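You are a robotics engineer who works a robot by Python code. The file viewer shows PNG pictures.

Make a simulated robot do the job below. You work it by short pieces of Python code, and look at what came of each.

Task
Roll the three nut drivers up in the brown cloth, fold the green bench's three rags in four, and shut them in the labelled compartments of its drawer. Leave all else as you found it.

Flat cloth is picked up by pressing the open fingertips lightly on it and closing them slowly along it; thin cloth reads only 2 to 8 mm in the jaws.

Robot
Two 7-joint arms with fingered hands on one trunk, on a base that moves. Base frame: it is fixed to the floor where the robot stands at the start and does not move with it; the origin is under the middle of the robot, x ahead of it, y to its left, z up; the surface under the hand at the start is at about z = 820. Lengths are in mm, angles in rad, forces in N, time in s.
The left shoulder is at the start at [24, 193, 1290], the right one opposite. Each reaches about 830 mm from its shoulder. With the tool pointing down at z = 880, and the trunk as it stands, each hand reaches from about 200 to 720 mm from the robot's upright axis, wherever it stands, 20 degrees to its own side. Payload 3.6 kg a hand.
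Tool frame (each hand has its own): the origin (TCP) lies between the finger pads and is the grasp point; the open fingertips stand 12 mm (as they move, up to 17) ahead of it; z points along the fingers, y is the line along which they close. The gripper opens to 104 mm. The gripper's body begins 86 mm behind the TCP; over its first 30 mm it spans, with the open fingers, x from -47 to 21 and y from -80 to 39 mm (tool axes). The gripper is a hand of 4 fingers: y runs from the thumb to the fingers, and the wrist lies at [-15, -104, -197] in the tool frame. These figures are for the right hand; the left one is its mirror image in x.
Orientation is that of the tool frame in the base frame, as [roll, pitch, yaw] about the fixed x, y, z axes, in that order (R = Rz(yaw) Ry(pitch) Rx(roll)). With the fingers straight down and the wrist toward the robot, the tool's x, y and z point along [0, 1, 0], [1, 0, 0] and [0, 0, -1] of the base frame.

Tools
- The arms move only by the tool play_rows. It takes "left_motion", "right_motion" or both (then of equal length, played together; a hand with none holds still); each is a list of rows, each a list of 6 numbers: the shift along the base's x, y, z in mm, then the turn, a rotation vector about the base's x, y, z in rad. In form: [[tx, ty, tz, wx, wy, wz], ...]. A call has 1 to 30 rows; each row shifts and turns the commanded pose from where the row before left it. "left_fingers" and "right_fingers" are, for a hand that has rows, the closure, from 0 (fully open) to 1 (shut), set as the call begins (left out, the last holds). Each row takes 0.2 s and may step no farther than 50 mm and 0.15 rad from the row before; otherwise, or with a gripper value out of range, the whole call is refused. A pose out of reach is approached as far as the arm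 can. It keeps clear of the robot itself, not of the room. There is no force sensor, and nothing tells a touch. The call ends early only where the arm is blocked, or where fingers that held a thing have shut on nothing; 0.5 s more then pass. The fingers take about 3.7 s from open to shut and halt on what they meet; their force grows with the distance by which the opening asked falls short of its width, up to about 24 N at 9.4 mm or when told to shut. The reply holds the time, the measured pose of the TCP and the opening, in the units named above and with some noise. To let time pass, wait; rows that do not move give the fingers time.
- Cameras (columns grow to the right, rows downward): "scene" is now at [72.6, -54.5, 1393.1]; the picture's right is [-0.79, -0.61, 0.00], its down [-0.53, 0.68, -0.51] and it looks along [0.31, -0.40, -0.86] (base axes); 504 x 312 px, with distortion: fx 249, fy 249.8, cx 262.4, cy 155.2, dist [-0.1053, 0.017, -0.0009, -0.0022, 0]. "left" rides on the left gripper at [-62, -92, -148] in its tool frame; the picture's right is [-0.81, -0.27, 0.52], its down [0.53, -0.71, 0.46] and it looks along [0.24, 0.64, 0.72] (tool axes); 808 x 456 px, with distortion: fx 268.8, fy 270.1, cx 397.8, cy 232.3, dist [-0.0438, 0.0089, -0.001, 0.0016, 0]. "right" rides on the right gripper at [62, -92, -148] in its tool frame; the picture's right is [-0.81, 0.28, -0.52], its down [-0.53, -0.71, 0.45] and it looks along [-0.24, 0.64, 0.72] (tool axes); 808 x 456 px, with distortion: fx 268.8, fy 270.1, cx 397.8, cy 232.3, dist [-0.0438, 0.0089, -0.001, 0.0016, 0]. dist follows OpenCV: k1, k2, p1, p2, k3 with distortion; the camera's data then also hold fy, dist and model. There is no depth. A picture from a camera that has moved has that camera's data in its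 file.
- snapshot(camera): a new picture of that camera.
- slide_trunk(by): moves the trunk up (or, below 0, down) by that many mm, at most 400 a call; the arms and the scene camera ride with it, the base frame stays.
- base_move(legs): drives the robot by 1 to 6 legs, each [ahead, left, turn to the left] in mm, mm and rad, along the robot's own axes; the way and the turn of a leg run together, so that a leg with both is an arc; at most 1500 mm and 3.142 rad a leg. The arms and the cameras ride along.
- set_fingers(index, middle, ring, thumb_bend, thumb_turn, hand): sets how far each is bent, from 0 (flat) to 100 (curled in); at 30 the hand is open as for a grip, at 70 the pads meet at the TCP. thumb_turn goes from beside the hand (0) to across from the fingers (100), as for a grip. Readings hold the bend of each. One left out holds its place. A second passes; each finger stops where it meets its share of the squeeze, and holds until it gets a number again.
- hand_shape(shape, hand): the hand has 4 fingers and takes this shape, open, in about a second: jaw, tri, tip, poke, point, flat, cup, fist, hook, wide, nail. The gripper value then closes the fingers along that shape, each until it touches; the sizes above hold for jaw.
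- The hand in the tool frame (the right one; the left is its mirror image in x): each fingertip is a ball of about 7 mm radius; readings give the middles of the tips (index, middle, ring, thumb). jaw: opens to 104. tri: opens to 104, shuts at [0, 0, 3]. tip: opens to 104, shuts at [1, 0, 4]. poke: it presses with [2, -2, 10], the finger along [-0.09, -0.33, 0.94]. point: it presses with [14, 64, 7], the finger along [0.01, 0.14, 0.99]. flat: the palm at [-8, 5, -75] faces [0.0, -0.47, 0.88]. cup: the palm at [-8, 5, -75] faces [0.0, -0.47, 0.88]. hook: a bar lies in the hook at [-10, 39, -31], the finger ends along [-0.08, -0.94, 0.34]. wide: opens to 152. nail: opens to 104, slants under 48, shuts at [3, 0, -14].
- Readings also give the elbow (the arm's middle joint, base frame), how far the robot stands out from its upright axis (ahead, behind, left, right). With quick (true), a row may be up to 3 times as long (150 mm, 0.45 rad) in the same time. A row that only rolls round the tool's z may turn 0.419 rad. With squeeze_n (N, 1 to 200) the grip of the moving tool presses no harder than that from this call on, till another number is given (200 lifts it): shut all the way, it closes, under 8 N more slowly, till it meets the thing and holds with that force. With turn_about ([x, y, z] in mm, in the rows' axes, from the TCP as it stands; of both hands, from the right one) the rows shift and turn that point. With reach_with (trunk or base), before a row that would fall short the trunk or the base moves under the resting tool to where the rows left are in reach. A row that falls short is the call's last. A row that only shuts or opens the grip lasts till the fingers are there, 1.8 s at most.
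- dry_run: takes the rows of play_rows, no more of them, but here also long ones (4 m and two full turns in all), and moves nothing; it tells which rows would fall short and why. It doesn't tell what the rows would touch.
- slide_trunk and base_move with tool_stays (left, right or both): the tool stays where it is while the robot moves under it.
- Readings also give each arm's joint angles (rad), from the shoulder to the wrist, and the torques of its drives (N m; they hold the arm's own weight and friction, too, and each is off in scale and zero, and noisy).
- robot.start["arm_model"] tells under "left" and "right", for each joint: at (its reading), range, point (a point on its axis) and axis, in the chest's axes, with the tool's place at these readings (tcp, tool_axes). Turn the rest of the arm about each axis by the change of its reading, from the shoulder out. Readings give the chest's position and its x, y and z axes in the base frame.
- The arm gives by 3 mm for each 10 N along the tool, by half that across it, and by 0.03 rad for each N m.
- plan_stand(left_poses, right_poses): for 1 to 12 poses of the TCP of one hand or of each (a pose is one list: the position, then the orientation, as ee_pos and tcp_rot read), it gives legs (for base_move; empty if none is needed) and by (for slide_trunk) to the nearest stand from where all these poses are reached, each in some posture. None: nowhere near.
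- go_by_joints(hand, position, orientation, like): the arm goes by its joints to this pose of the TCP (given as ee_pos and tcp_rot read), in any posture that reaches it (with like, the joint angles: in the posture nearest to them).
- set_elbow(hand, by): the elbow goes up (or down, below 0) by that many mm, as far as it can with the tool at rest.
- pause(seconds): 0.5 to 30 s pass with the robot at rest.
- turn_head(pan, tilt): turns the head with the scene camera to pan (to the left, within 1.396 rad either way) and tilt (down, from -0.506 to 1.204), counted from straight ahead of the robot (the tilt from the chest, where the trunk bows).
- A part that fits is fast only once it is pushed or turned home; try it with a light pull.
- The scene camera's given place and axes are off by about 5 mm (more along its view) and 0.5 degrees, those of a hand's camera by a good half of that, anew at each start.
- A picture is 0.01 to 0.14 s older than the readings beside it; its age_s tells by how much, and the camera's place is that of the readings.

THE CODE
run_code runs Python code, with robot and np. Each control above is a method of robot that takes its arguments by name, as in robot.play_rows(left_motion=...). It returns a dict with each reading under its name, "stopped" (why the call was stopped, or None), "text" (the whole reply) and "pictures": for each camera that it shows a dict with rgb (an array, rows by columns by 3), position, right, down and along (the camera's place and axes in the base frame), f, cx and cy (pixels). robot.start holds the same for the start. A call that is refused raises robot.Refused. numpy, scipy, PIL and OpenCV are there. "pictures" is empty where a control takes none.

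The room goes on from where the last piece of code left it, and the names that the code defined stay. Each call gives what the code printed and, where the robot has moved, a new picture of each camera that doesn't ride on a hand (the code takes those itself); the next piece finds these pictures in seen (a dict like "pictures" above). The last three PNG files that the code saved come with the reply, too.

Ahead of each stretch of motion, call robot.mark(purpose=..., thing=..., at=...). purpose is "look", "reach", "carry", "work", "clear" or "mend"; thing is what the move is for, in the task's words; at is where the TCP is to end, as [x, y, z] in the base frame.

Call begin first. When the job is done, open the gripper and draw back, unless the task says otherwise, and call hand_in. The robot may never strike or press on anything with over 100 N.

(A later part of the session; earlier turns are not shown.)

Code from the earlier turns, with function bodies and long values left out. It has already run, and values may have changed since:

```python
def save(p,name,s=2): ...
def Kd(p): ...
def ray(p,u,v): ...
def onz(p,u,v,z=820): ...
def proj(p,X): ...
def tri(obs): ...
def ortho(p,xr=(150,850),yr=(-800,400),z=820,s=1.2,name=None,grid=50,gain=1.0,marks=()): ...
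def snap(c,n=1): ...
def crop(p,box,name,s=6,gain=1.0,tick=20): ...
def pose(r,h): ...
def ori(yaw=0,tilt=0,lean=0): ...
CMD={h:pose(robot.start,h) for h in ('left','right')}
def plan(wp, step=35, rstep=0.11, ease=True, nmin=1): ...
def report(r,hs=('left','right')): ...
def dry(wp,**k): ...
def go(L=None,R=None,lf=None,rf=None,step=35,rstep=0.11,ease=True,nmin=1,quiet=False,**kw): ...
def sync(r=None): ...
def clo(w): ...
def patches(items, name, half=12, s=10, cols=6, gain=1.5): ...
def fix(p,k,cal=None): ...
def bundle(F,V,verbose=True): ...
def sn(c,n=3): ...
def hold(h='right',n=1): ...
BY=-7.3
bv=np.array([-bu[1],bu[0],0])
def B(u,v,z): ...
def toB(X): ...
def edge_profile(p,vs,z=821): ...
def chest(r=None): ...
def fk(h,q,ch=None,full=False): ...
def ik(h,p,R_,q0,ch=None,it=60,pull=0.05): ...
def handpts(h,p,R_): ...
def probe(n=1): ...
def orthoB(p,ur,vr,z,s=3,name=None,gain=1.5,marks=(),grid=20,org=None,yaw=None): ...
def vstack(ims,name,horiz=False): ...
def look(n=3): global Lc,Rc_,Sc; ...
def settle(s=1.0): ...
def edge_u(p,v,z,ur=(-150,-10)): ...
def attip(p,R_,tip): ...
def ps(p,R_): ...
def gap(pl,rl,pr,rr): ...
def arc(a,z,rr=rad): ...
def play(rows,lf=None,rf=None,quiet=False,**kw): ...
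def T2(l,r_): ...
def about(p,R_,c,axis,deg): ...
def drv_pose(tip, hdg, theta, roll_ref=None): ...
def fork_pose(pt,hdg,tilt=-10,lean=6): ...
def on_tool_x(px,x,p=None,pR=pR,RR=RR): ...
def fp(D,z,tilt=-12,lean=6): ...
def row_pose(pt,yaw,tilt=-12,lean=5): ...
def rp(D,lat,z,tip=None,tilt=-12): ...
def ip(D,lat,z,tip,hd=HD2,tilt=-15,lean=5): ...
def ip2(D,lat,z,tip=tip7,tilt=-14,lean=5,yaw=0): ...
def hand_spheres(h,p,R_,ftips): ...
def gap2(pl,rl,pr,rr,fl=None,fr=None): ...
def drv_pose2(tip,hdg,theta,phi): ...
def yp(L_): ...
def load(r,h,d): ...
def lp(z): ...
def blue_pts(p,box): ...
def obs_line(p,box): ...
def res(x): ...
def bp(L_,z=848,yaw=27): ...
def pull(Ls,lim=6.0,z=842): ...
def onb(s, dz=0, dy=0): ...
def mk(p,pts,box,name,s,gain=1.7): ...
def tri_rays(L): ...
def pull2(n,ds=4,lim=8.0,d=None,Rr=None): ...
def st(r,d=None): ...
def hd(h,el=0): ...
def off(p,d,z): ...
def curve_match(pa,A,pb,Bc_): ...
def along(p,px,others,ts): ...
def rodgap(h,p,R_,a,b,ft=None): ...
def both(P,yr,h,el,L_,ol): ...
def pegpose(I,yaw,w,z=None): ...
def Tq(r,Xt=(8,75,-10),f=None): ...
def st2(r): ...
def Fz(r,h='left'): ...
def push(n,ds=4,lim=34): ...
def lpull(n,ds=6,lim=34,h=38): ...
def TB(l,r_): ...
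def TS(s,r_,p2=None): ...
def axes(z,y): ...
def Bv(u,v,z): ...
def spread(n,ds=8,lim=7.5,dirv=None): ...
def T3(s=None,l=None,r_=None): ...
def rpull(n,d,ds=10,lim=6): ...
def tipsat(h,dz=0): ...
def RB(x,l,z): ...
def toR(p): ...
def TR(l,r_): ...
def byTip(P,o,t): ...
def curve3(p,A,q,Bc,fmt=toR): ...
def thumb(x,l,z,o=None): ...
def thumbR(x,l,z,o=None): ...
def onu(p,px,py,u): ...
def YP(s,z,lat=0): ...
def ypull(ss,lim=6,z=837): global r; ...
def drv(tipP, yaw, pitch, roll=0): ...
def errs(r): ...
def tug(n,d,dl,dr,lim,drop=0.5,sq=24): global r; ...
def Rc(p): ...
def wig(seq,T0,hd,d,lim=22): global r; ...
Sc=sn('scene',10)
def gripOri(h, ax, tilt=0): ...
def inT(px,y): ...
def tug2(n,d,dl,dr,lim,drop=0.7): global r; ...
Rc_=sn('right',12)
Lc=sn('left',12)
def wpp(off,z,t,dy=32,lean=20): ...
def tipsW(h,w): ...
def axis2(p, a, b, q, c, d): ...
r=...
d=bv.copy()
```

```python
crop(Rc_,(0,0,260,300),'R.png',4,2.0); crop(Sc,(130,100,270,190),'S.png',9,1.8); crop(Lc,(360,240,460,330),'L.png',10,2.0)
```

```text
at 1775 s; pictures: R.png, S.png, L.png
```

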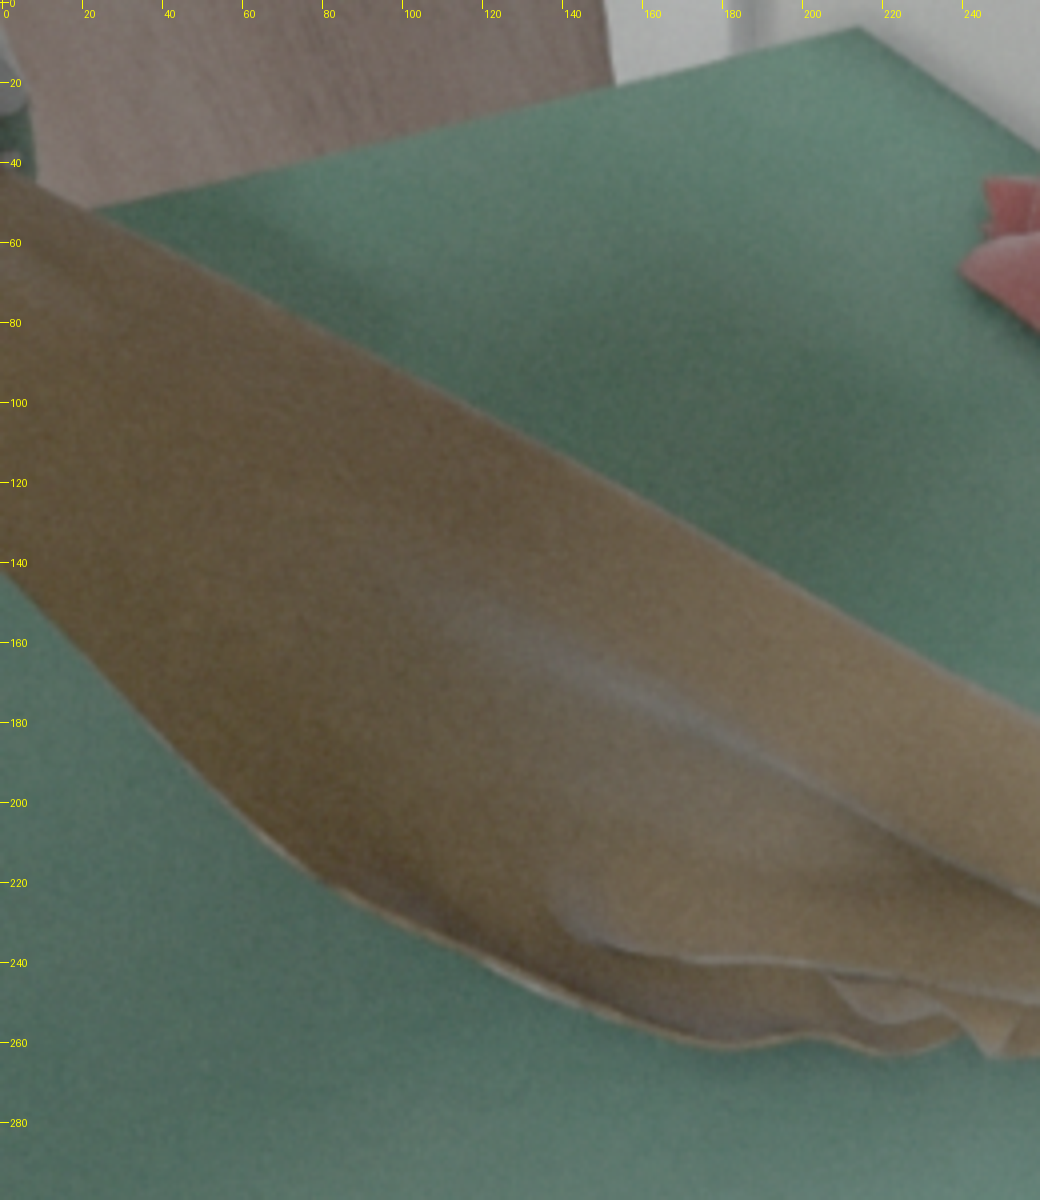

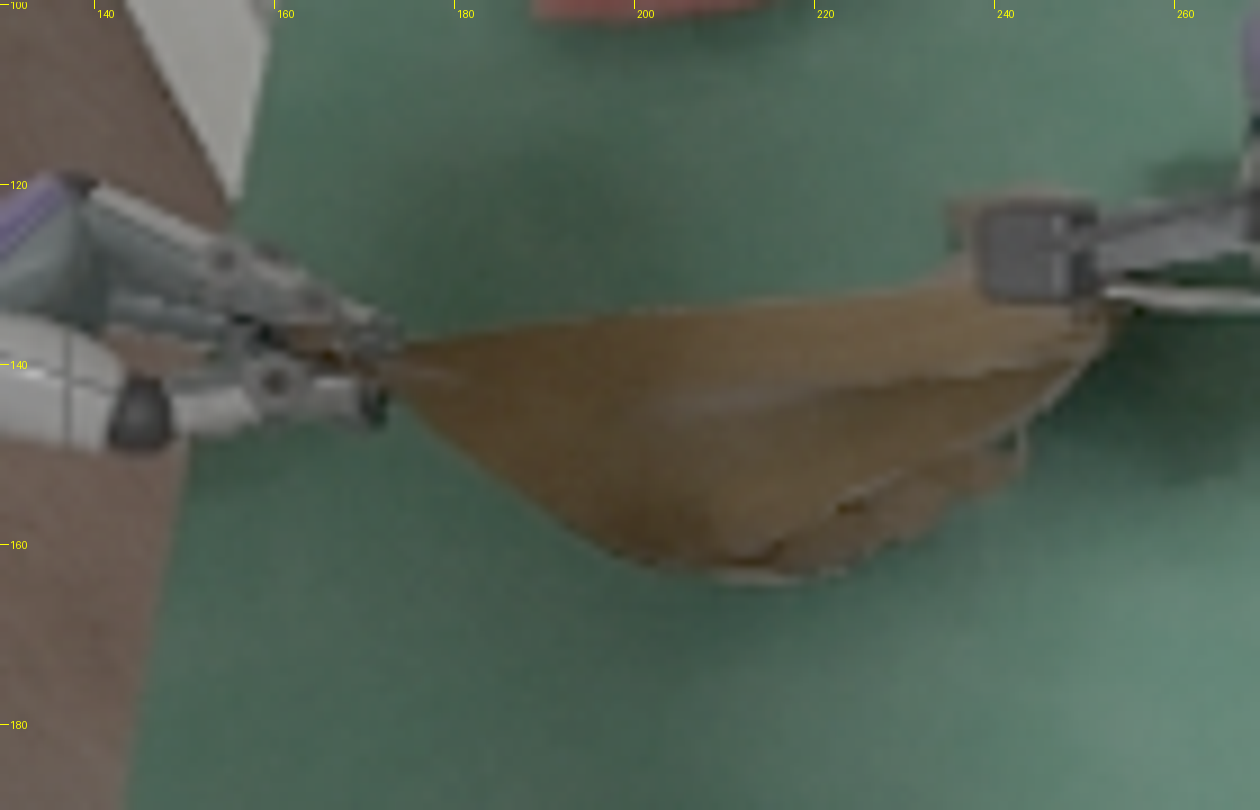

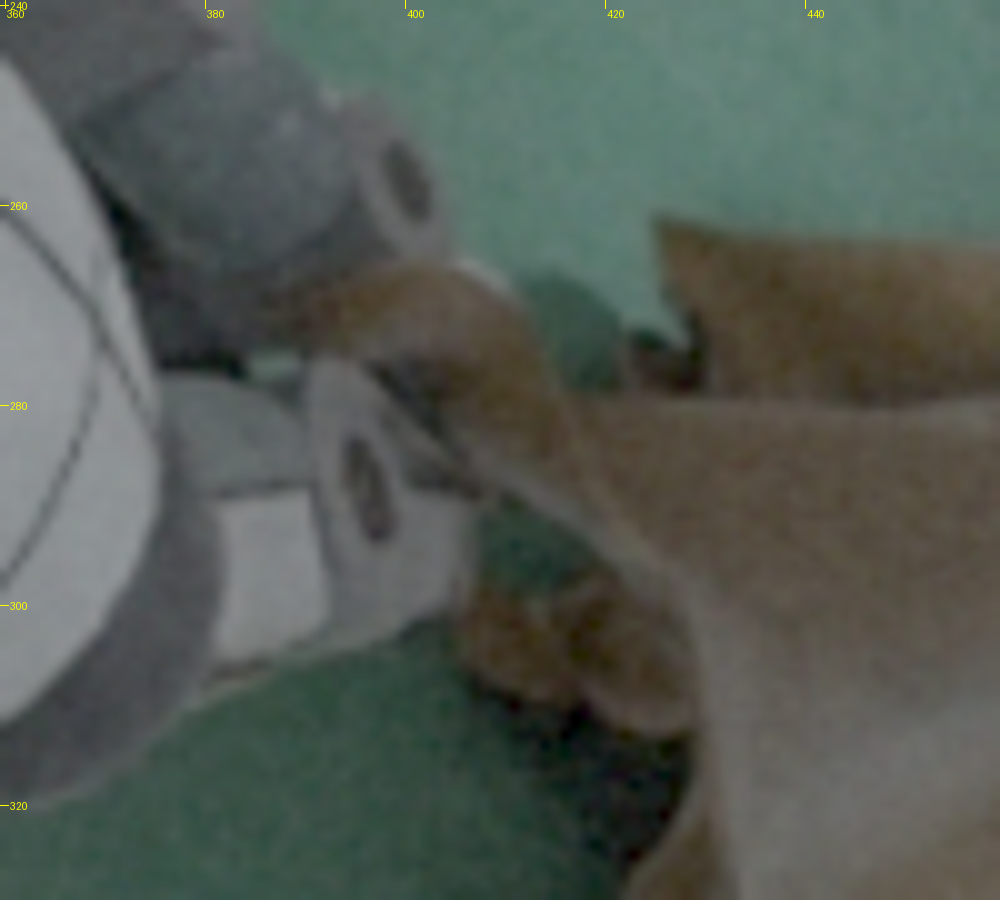

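```python
tug(4,d,2,2.5,21,drop=0.75)
look(3)
crop(Rc_,(220,140,520,380),'R.png',5,1.9); crop(Sc,(130,100,290,190),'S.png',8,1.8); crop(Lc,(360,240,460,330),'L.png',10,2.0)
print(toB(CMD['left'][0]),toB(CMD['right'][0]),r['right_fingertips'],r['left_fingertips'])
```

```text
0 e 14.1 12.9 [64.0, 65.0, 65.0, 65.0] [70.0, 71.0, 72.0, 71.0] None
1 e 16.4 12.9 [64.0, 65.0, 65.0, 65.0] [69.0, 71.0, 72.0, 71.0] None
2 e -2.0 7.8 [70.0, 71.0, 70.0, 73.0] [70.0, 71.0, 72.0, 71.0] None
[ 45.  183.5 915. ] [  45. -107.  915.] [[6.1, 8.8, 2.6], [-9.9, 5.0, 1.0], [-27.8, 9.3, -1.6], [2.2, 1.4, -1.6]] [[-7.3, 3.0, 4.3], [11.7, 1.2, 4.7], [27.0, 0.3, 1.1], [4.3, -4.2, 0.9]]
at 1782 s; pictures: scene, R.png, S.png, L.png
```

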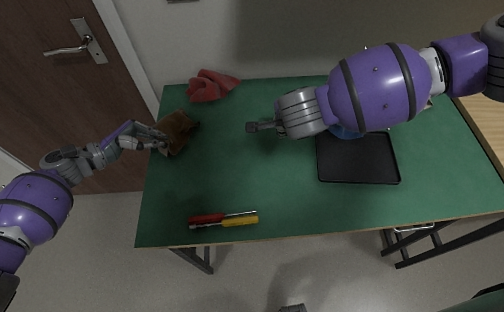

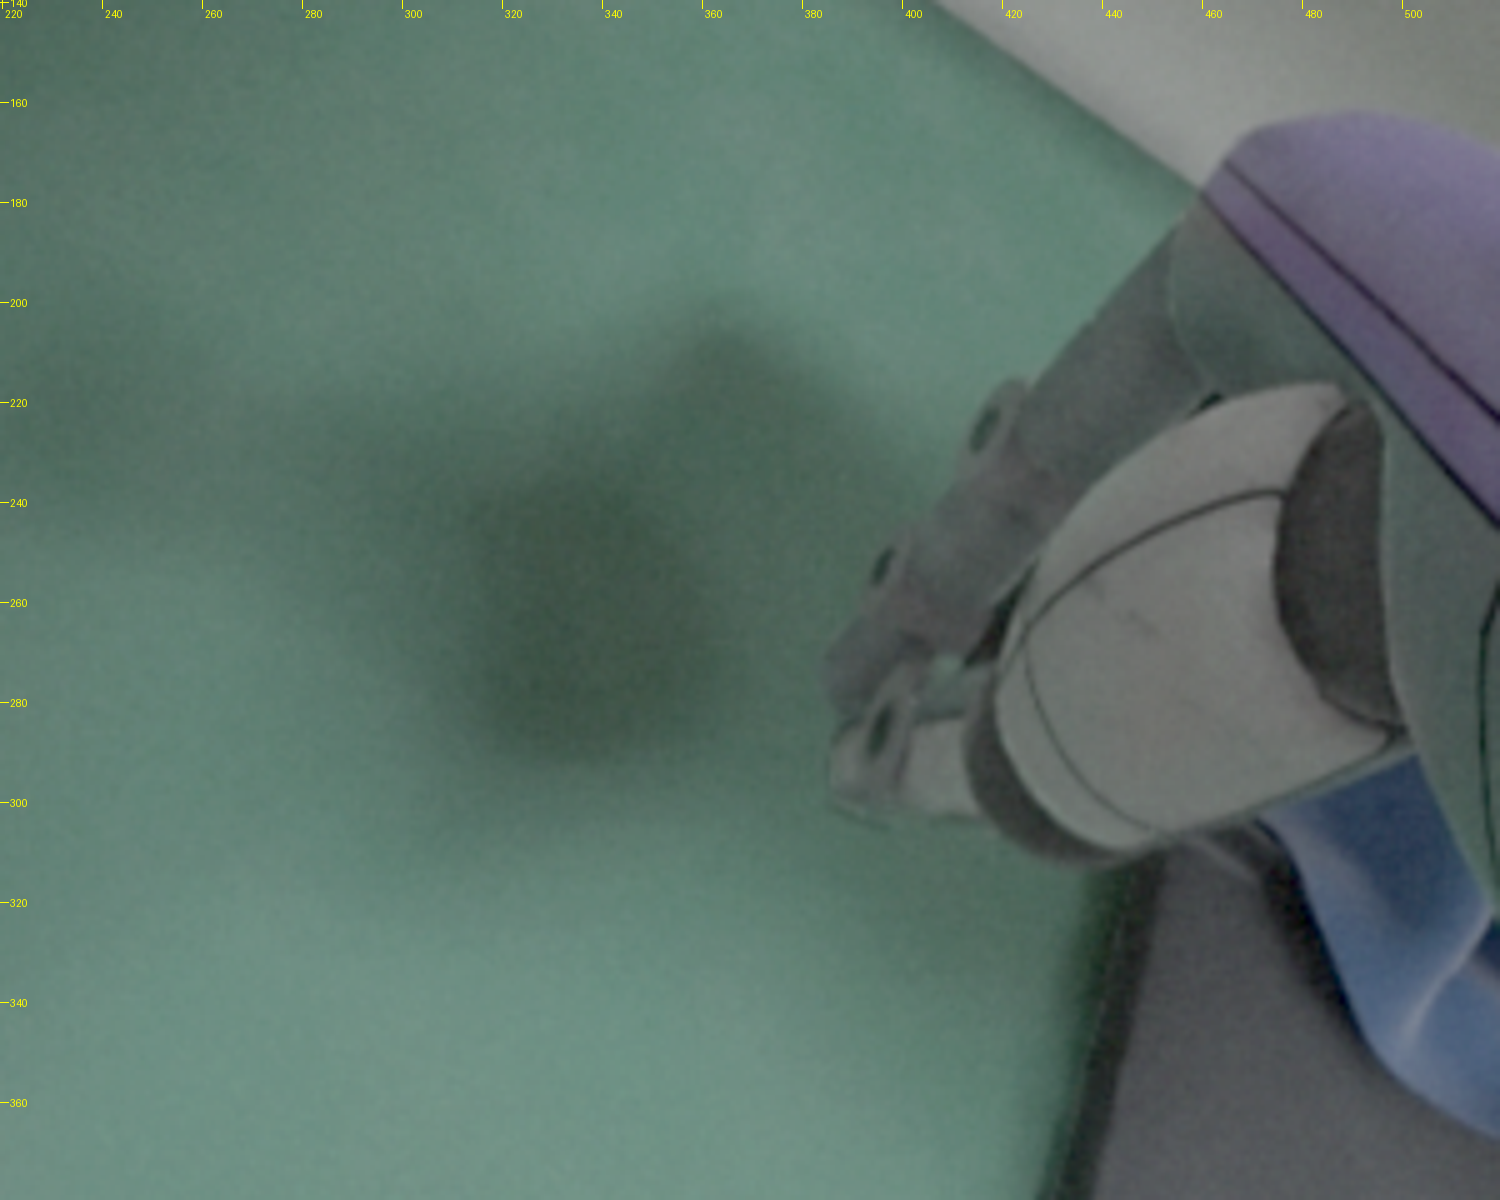

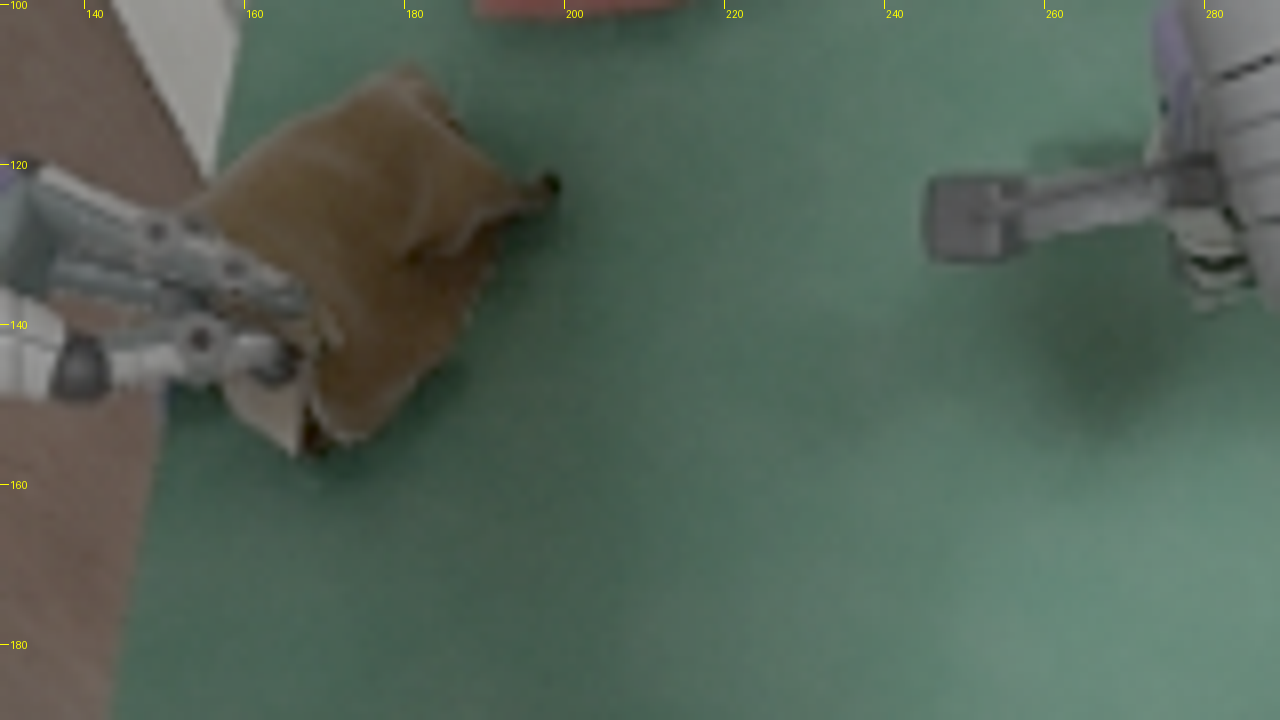

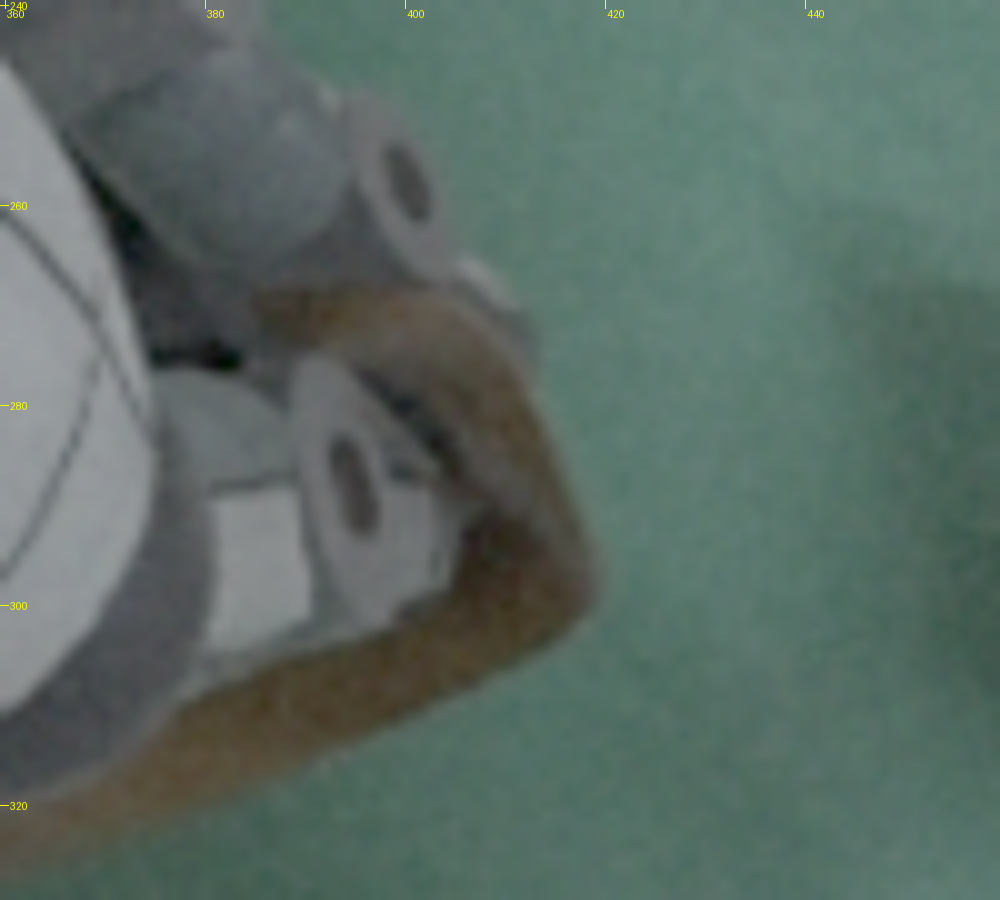

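```python
look(3)
crop(Sc,(90,70,260,260),'S.png',6,1.9); crop(Lc,(0,150,600,456),'L.png',2.6,2.0); crop(Rc_,(0,0,330,200),'R.png',4,2.0)
```

```text
Traceback (most recent call last):
  File "code561", line 2, in <module>
    crop(Sc,(90,70,260,260),'S.png',6,1.9); crop(Lc,(0,150,600,456),'L.png',2.6,2.0); crop(Rc_,(0,0,330,200),'R.png',4,2.0)
                                            ~~~~^^^^^^^^^^^^^^^^^^^^^^^^^^^^^^^^^^^^
  File "code3", line 10, in crop
    I=Image.fromarray(im).resize((im.shape[1]*s,im.shape[0]*s),Image.BICUBIC); D=ImageDraw.Draw(I,'RGBA')
TypeError: 'float' object cannot be interpreted as an integer
at 1786 s; pictures: S.png
```

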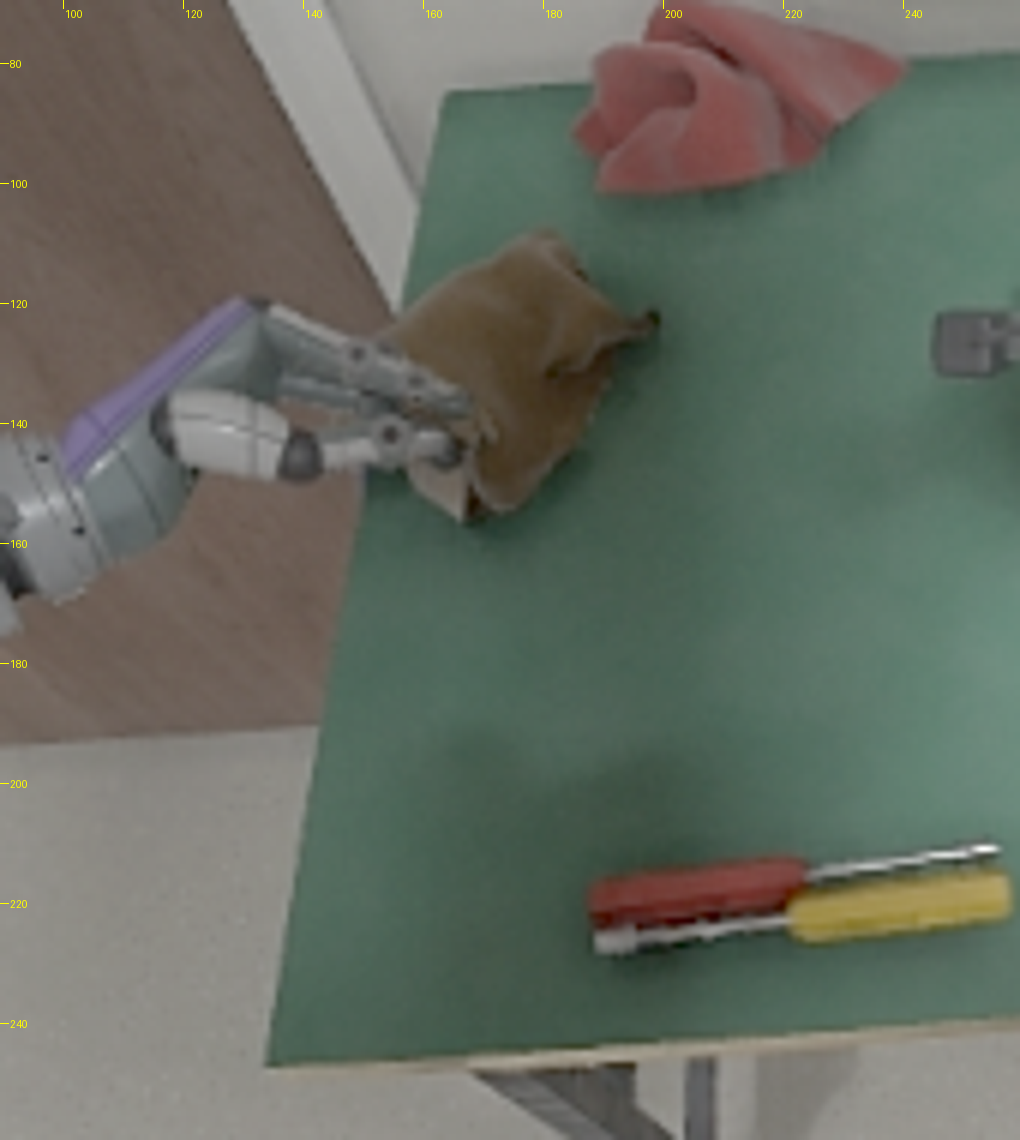

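```python
crop(Lc,(0,150,600,456),'L.png',3,2.0); crop(Rc_,(0,0,330,200),'R.png',4,2.0); crop(Sc,(120,100,200,180),'S.png',12,2.0)
```

```text
at 1786 s; pictures: L.png, R.png, S.png
```

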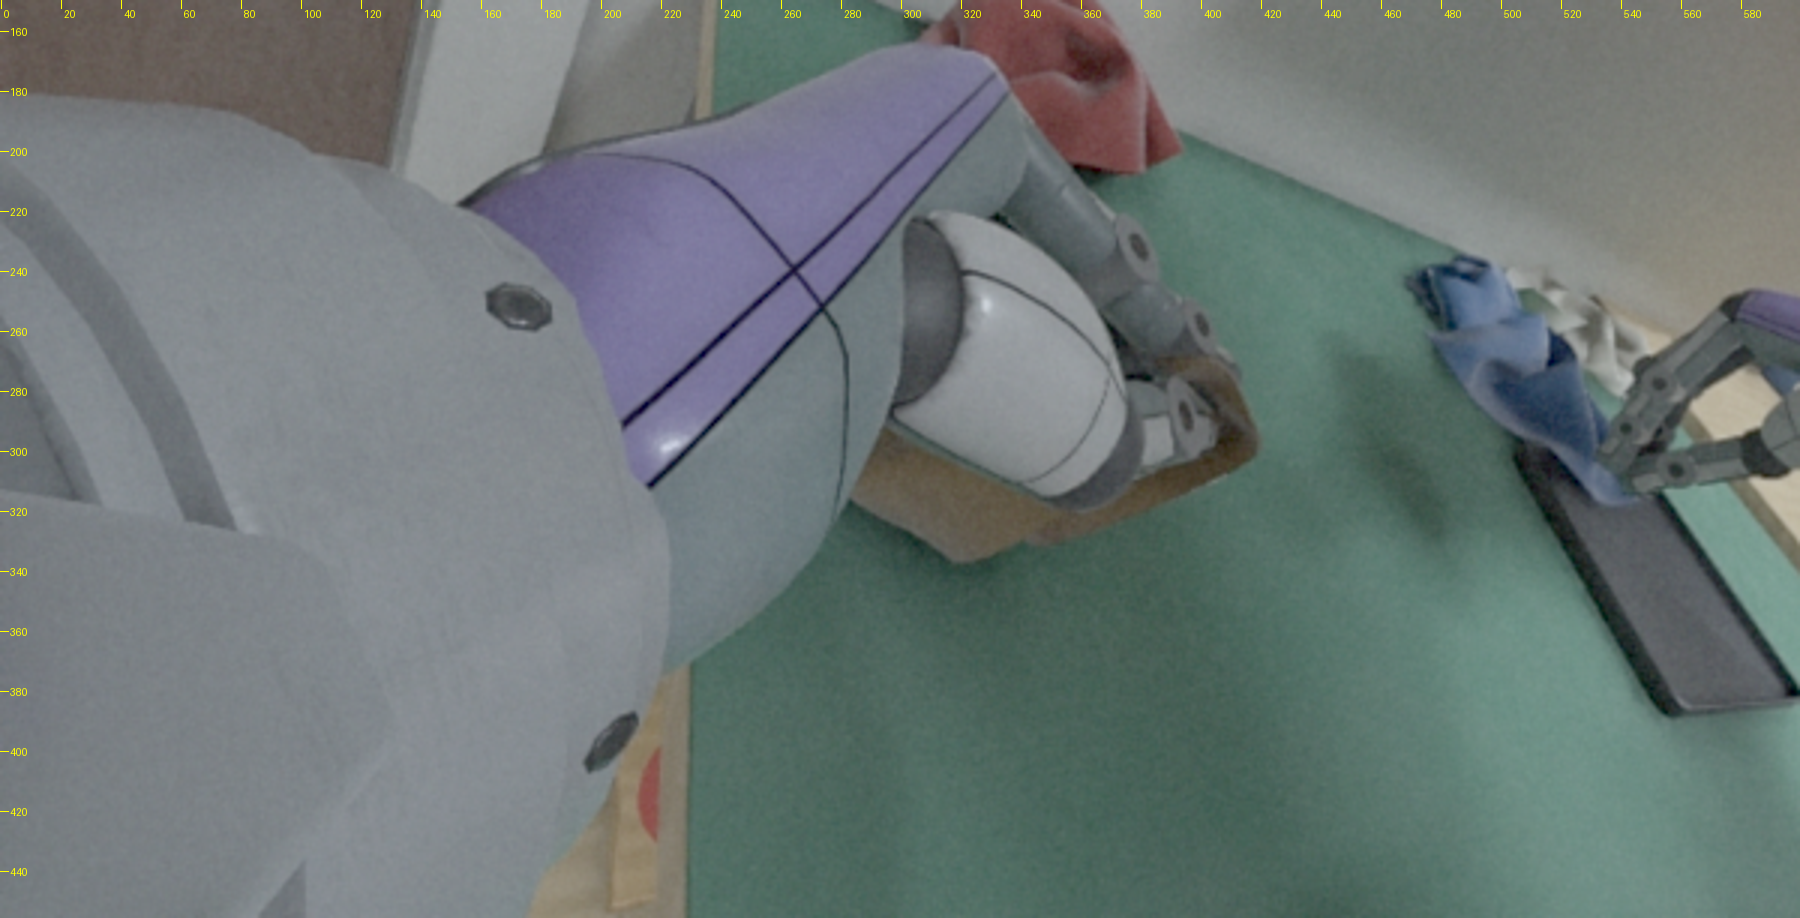

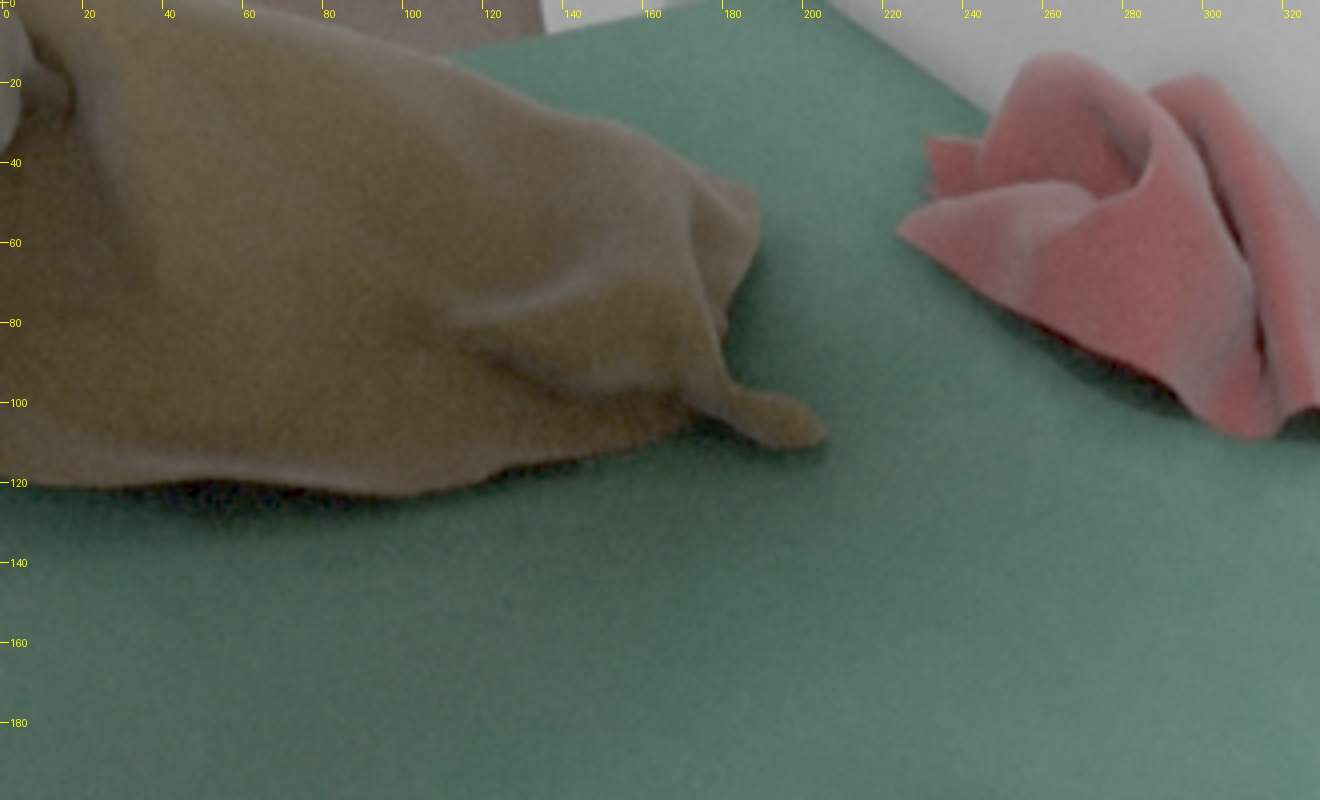

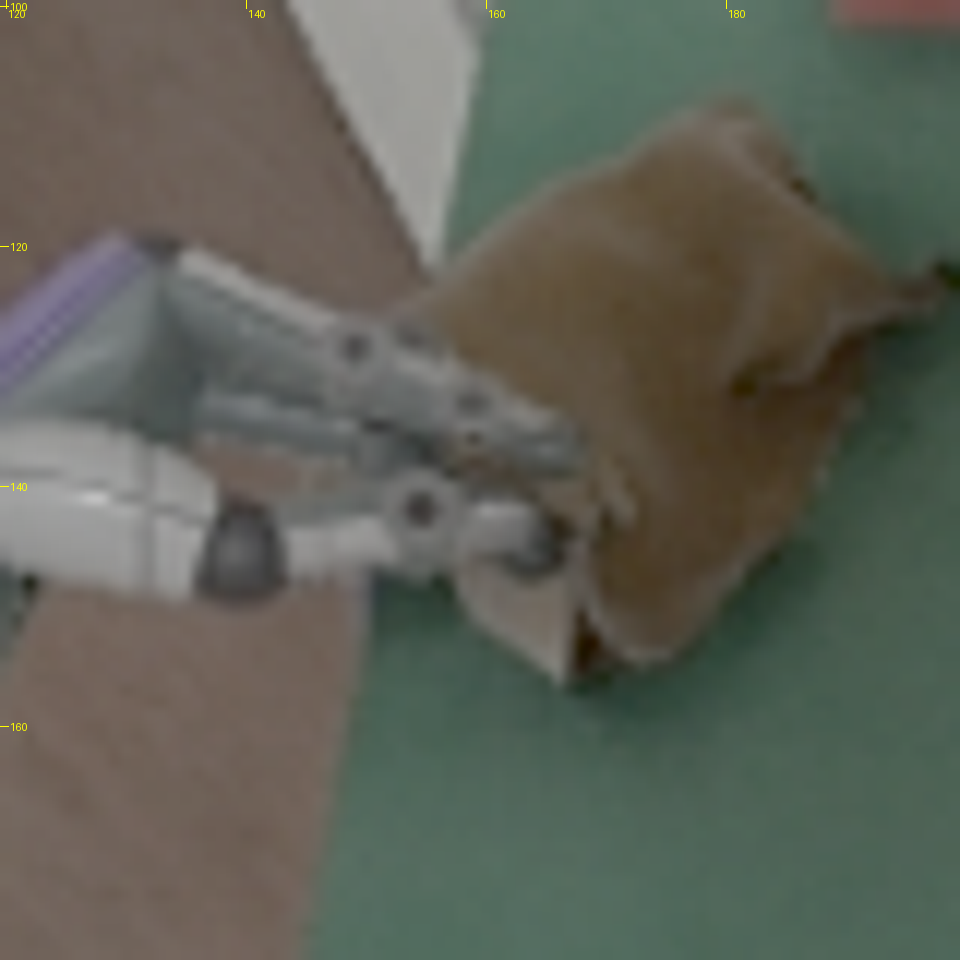

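```python
robot.mark(purpose='mend',thing='brown cloth with the blue nut driver',at=B(60,190,1040).tolist())
wl=[(B(55,195,970),ori(BY-3,-8,-60)),(B(62,195,1040),ori(BY-3,-20,-50))]
wr=[(B(40,-120,930),ori(BY-3,-8,5)),(B(30,-130,950),ori(BY-3,-12,15))]
d_=dry({'left':wl,'right':wr})
if 'every row' in d_['text']: r=go(L=wl,R=wr,step=12,rf=clo(34))
look(3)
crop(Sc,(60,40,260,260),'S.png',5,1.9); crop(Rc_,(0,0,400,300),'R.png',3,2.0); save(Lc,'L.png',2)
```

```text
dry 6 every row is in reach
left fingertips at the last pose, as now bent (base frame): [[575.0, 166.0, 1044.0], [580.0, 176.0, 1030.0], [585.0, 188.0, 1020.0], [573.0, 176.0, 1035.0]]
right fingertips at the last pose, as now bent (base frame): [[508.0, -140.0, 948.0], [504.0, -156.0, 944.0], [501.0, -173.0, 943.0], [497.0, -145.0, 946.0]]
left pos [ 575.   173.6 1040. ] err [ 0.8  0.7 -0. ] rerr [-0.3  0.2 -0.1] w 0.0 bend [70.0, 71.0, 72.0, 71.0, 100.0] elbow [193.0, 443.0, 1137.0]
right pos [ 500.5 -145.8  949.9] err [-0.6 -0.4 -0.1] rerr [-0.2  0.  -0.2] w 33.9 bend [57.0, 57.0, 57.0, 57.0, 100.0] elbow [275.0, -433.0, 1239.0]
["left joints allow a turn about the tool's z of: [1.571, -0.175]", "right joints allow a turn about the tool's z of: [1.745, -5.934]"]
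at 1789 s; pictures: scene, S.png, R.png, L.png
```

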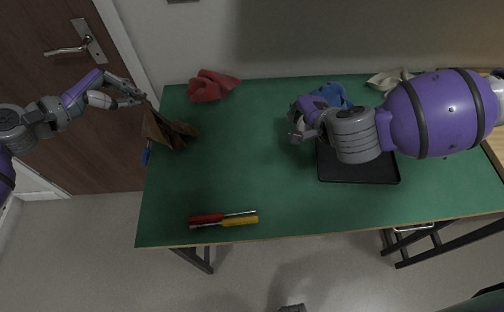

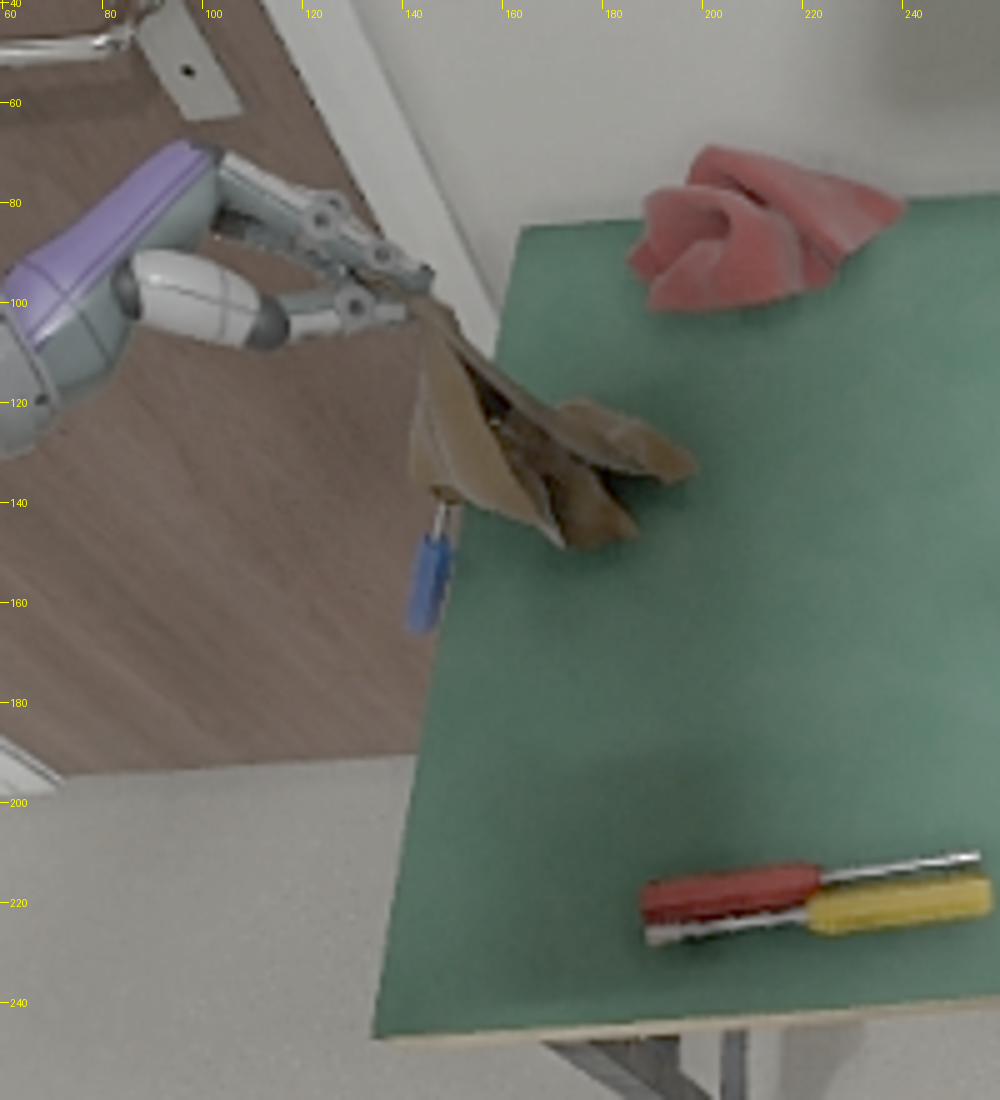

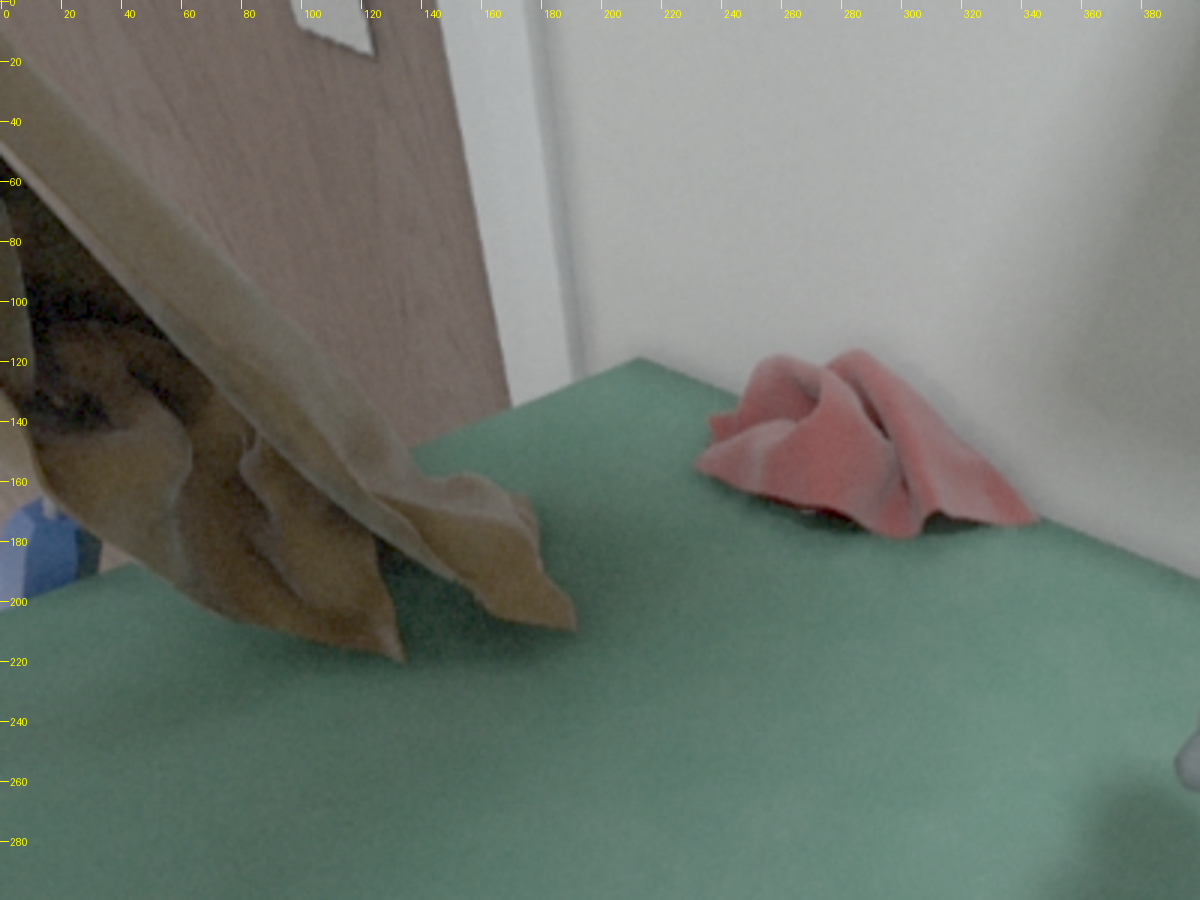

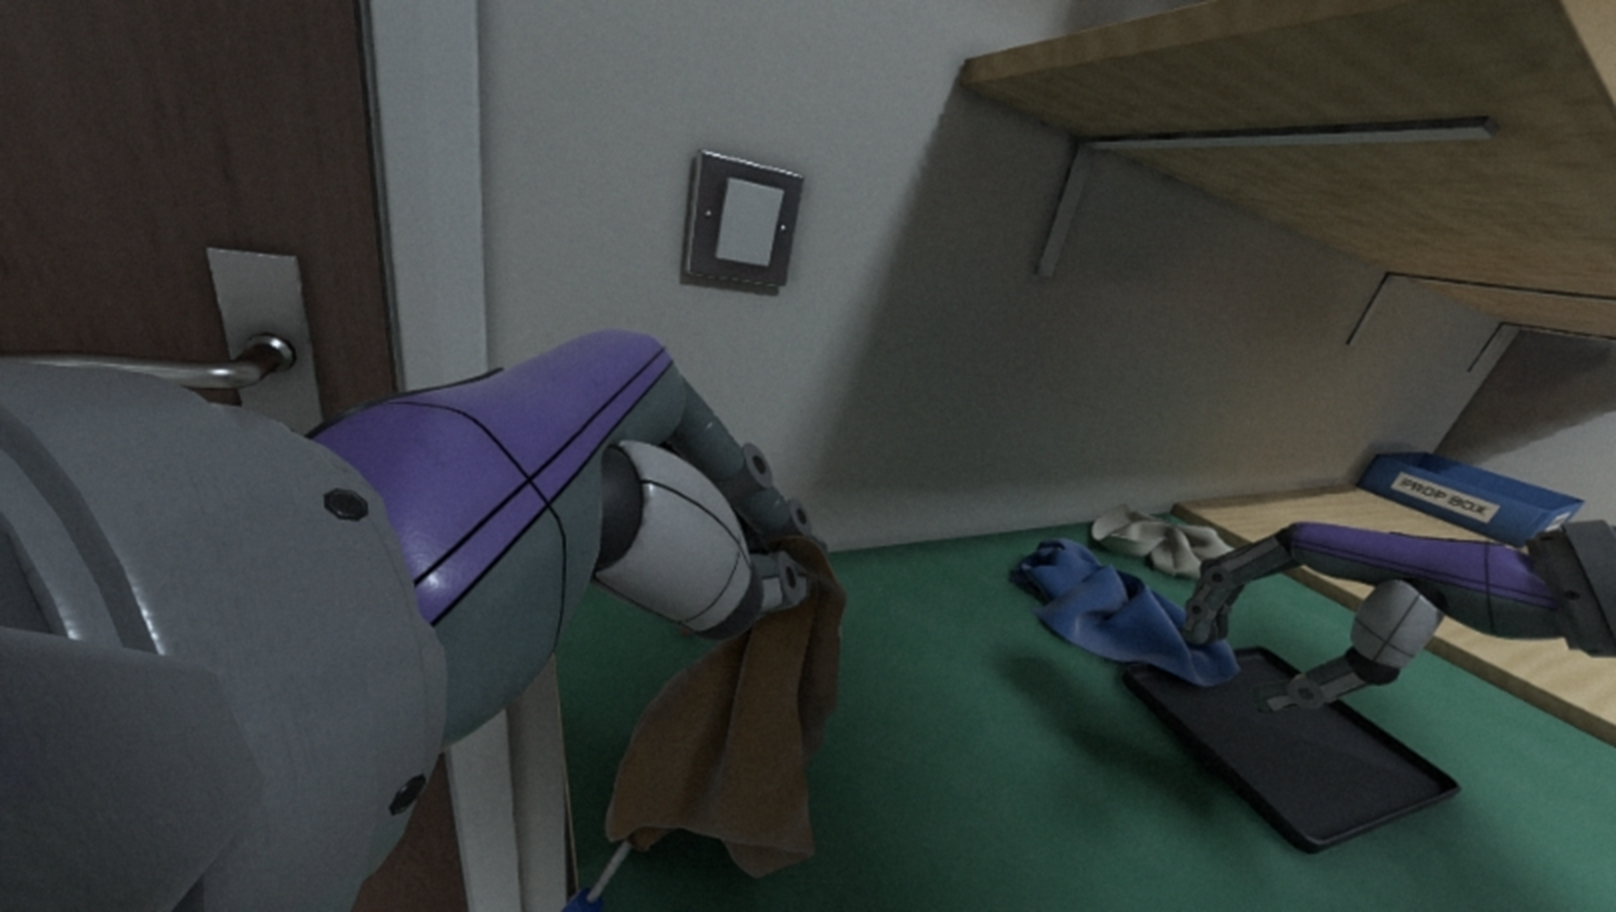

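```python
for psi,tl,ln in [(-60,-10,-15),(-100,-10,0),(-130,-5,0),(-100,-25,0)]:
    wl=[(B(55,200,1120),ori(BY-10,-20,-40)),(B(45,185,1180),ori(BY-25,-18,-30)),(B(0,80,1180),ori(BY+psi,tl,ln)),(B(0,80,1250),ori(BY+psi,tl,ln))]
    print(psi,tl,ln); d_=dry({'left':wl})
for psi,ln in [(0,80),(-30,80),(20,70)]:
    d_=dry({'right':[(B(0,0,935),ori(BY+psi,0,ln)),(B(0,80,935),ori(BY+psi,0,ln))]})
```

```text
-60 -10 -15
dry 15 every row is in reach
left fingertips at the last pose, as now bent (base frame): [[493.0, 61.0, 1249.0], [508.0, 69.0, 1244.0], [523.0, 76.0, 1242.0], [501.0, 72.0, 1248.0]]
-100 -10 0
dry 22 every row is in reach
left fingertips at the last pose, as now bent (base frame): [[491.0, 66.0, 1247.0], [509.0, 62.0, 1246.0], [525.0, 59.0, 1249.0], [504.0, 69.0, 1248.0]]
-130 -5 0
dry 27 every row is in reach
left fingertips at the last pose, as now bent (base frame): [[492.0, 70.0, 1246.0], [505.0, 59.0, 1246.0], [517.0, 48.0, 1249.0], [504.0, 67.0, 1249.0]]
-100 -25 0
dry 21 every row is in reach
left fingertips at the last pose, as now bent (base frame): [[491.0, 65.0, 1248.0], [508.0, 62.0, 1247.0], [524.0, 59.0, 1249.0], [503.0, 69.0, 1247.0]]
dry 15 every row is in reach
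right fingertips at the last pose, as now bent (base frame): [[521.0, 68.0, 940.0], [521.0, 65.0, 923.0], [521.0, 58.0, 907.0], [473.0, 72.0, 935.0]]
dry 16 every row is in reach
right fingertips at the last pose, as now bent (base frame): [[519.0, 56.0, 940.0], [518.0, 53.0, 924.0], [514.0, 47.0, 908.0], [479.0, 84.0, 935.0]]
dry 15 every row is in reach
right fingertips at the last pose, as now bent (base frame): [[519.0, 77.0, 939.0], [520.0, 71.0, 923.0], [523.0, 62.0, 909.0], [472.0, 63.0, 934.0]]
at 1789 s; pictures: scene
```

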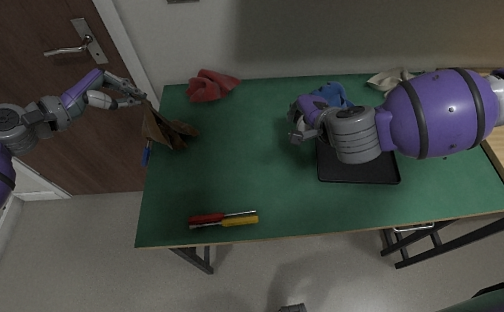

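```python
robot.mark(purpose='mend',thing='brown cloth with the blue nut driver',at=B(10,70,1180).tolist())
wl=[(B(58,210,1120),ori(BY-10,-20,-40)),(B(50,200,1182),ori(BY-25,-18,-28)),(B(30,130,1185),ori(BY-70,-12,-10)),(B(10,70,1182),ori(BY-120,-6,0))]
wr=[(B(25,-130,950),ori(BY-3,-10,30)),(B(20,-125,950),ori(BY-2,-6,45)),(B(15,-110,945),ori(BY,-3,65)),(B(10,-90,940),ori(BY,0,80))]
d_=dry({'left':wl,'right':wr})
if 'every row' in d_['text']: r=go(L=wl,R=wr,step=12,rstep=0.09)
robot.pause(seconds=2)
look(3)
crop(Sc,(100,0,400,260),'S.png',4,1.9); crop(Rc_,(100,0,600,400),'R.png',3,2.0); save(Lc,'L.png',2)
```

```text
dry 23 every row is in reach
left fingertips at the last pose, as now bent (base frame): [[500.0, 58.0, 1178.0], [515.0, 48.0, 1178.0], [529.0, 40.0, 1181.0], [513.0, 57.0, 1181.0]]
right fingertips at the last pose, as now bent (base frame): [[510.0, -102.0, 945.0], [510.0, -105.0, 928.0], [510.0, -112.0, 912.0], [461.0, -98.0, 939.0]]
left pos [ 507.2   56.8 1181.7] err [ 0.5  1.2 -0.3] rerr [0.1 0.2 0.1] w 0.0 bend [70.0, 71.0, 72.0, 71.0, 100.0] elbow [374.0, 297.0, 1256.0]
right pos [ 485.3 -103.9  940.1] err [-1.1 -0.8  0.1] rerr [-0. -0. -0.] w 33.9 bend [57.0, 57.0, 57.0, 57.0, 100.0] elbow [108.0, -400.0, 1054.0]
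["left joints allow a turn about the tool's z of: [1.396, -4.538]", "right joints allow a turn about the tool's z of: [1.047, -1.92]"]
at 1801 s; pictures: scene, S.png, R.png, L.png
```

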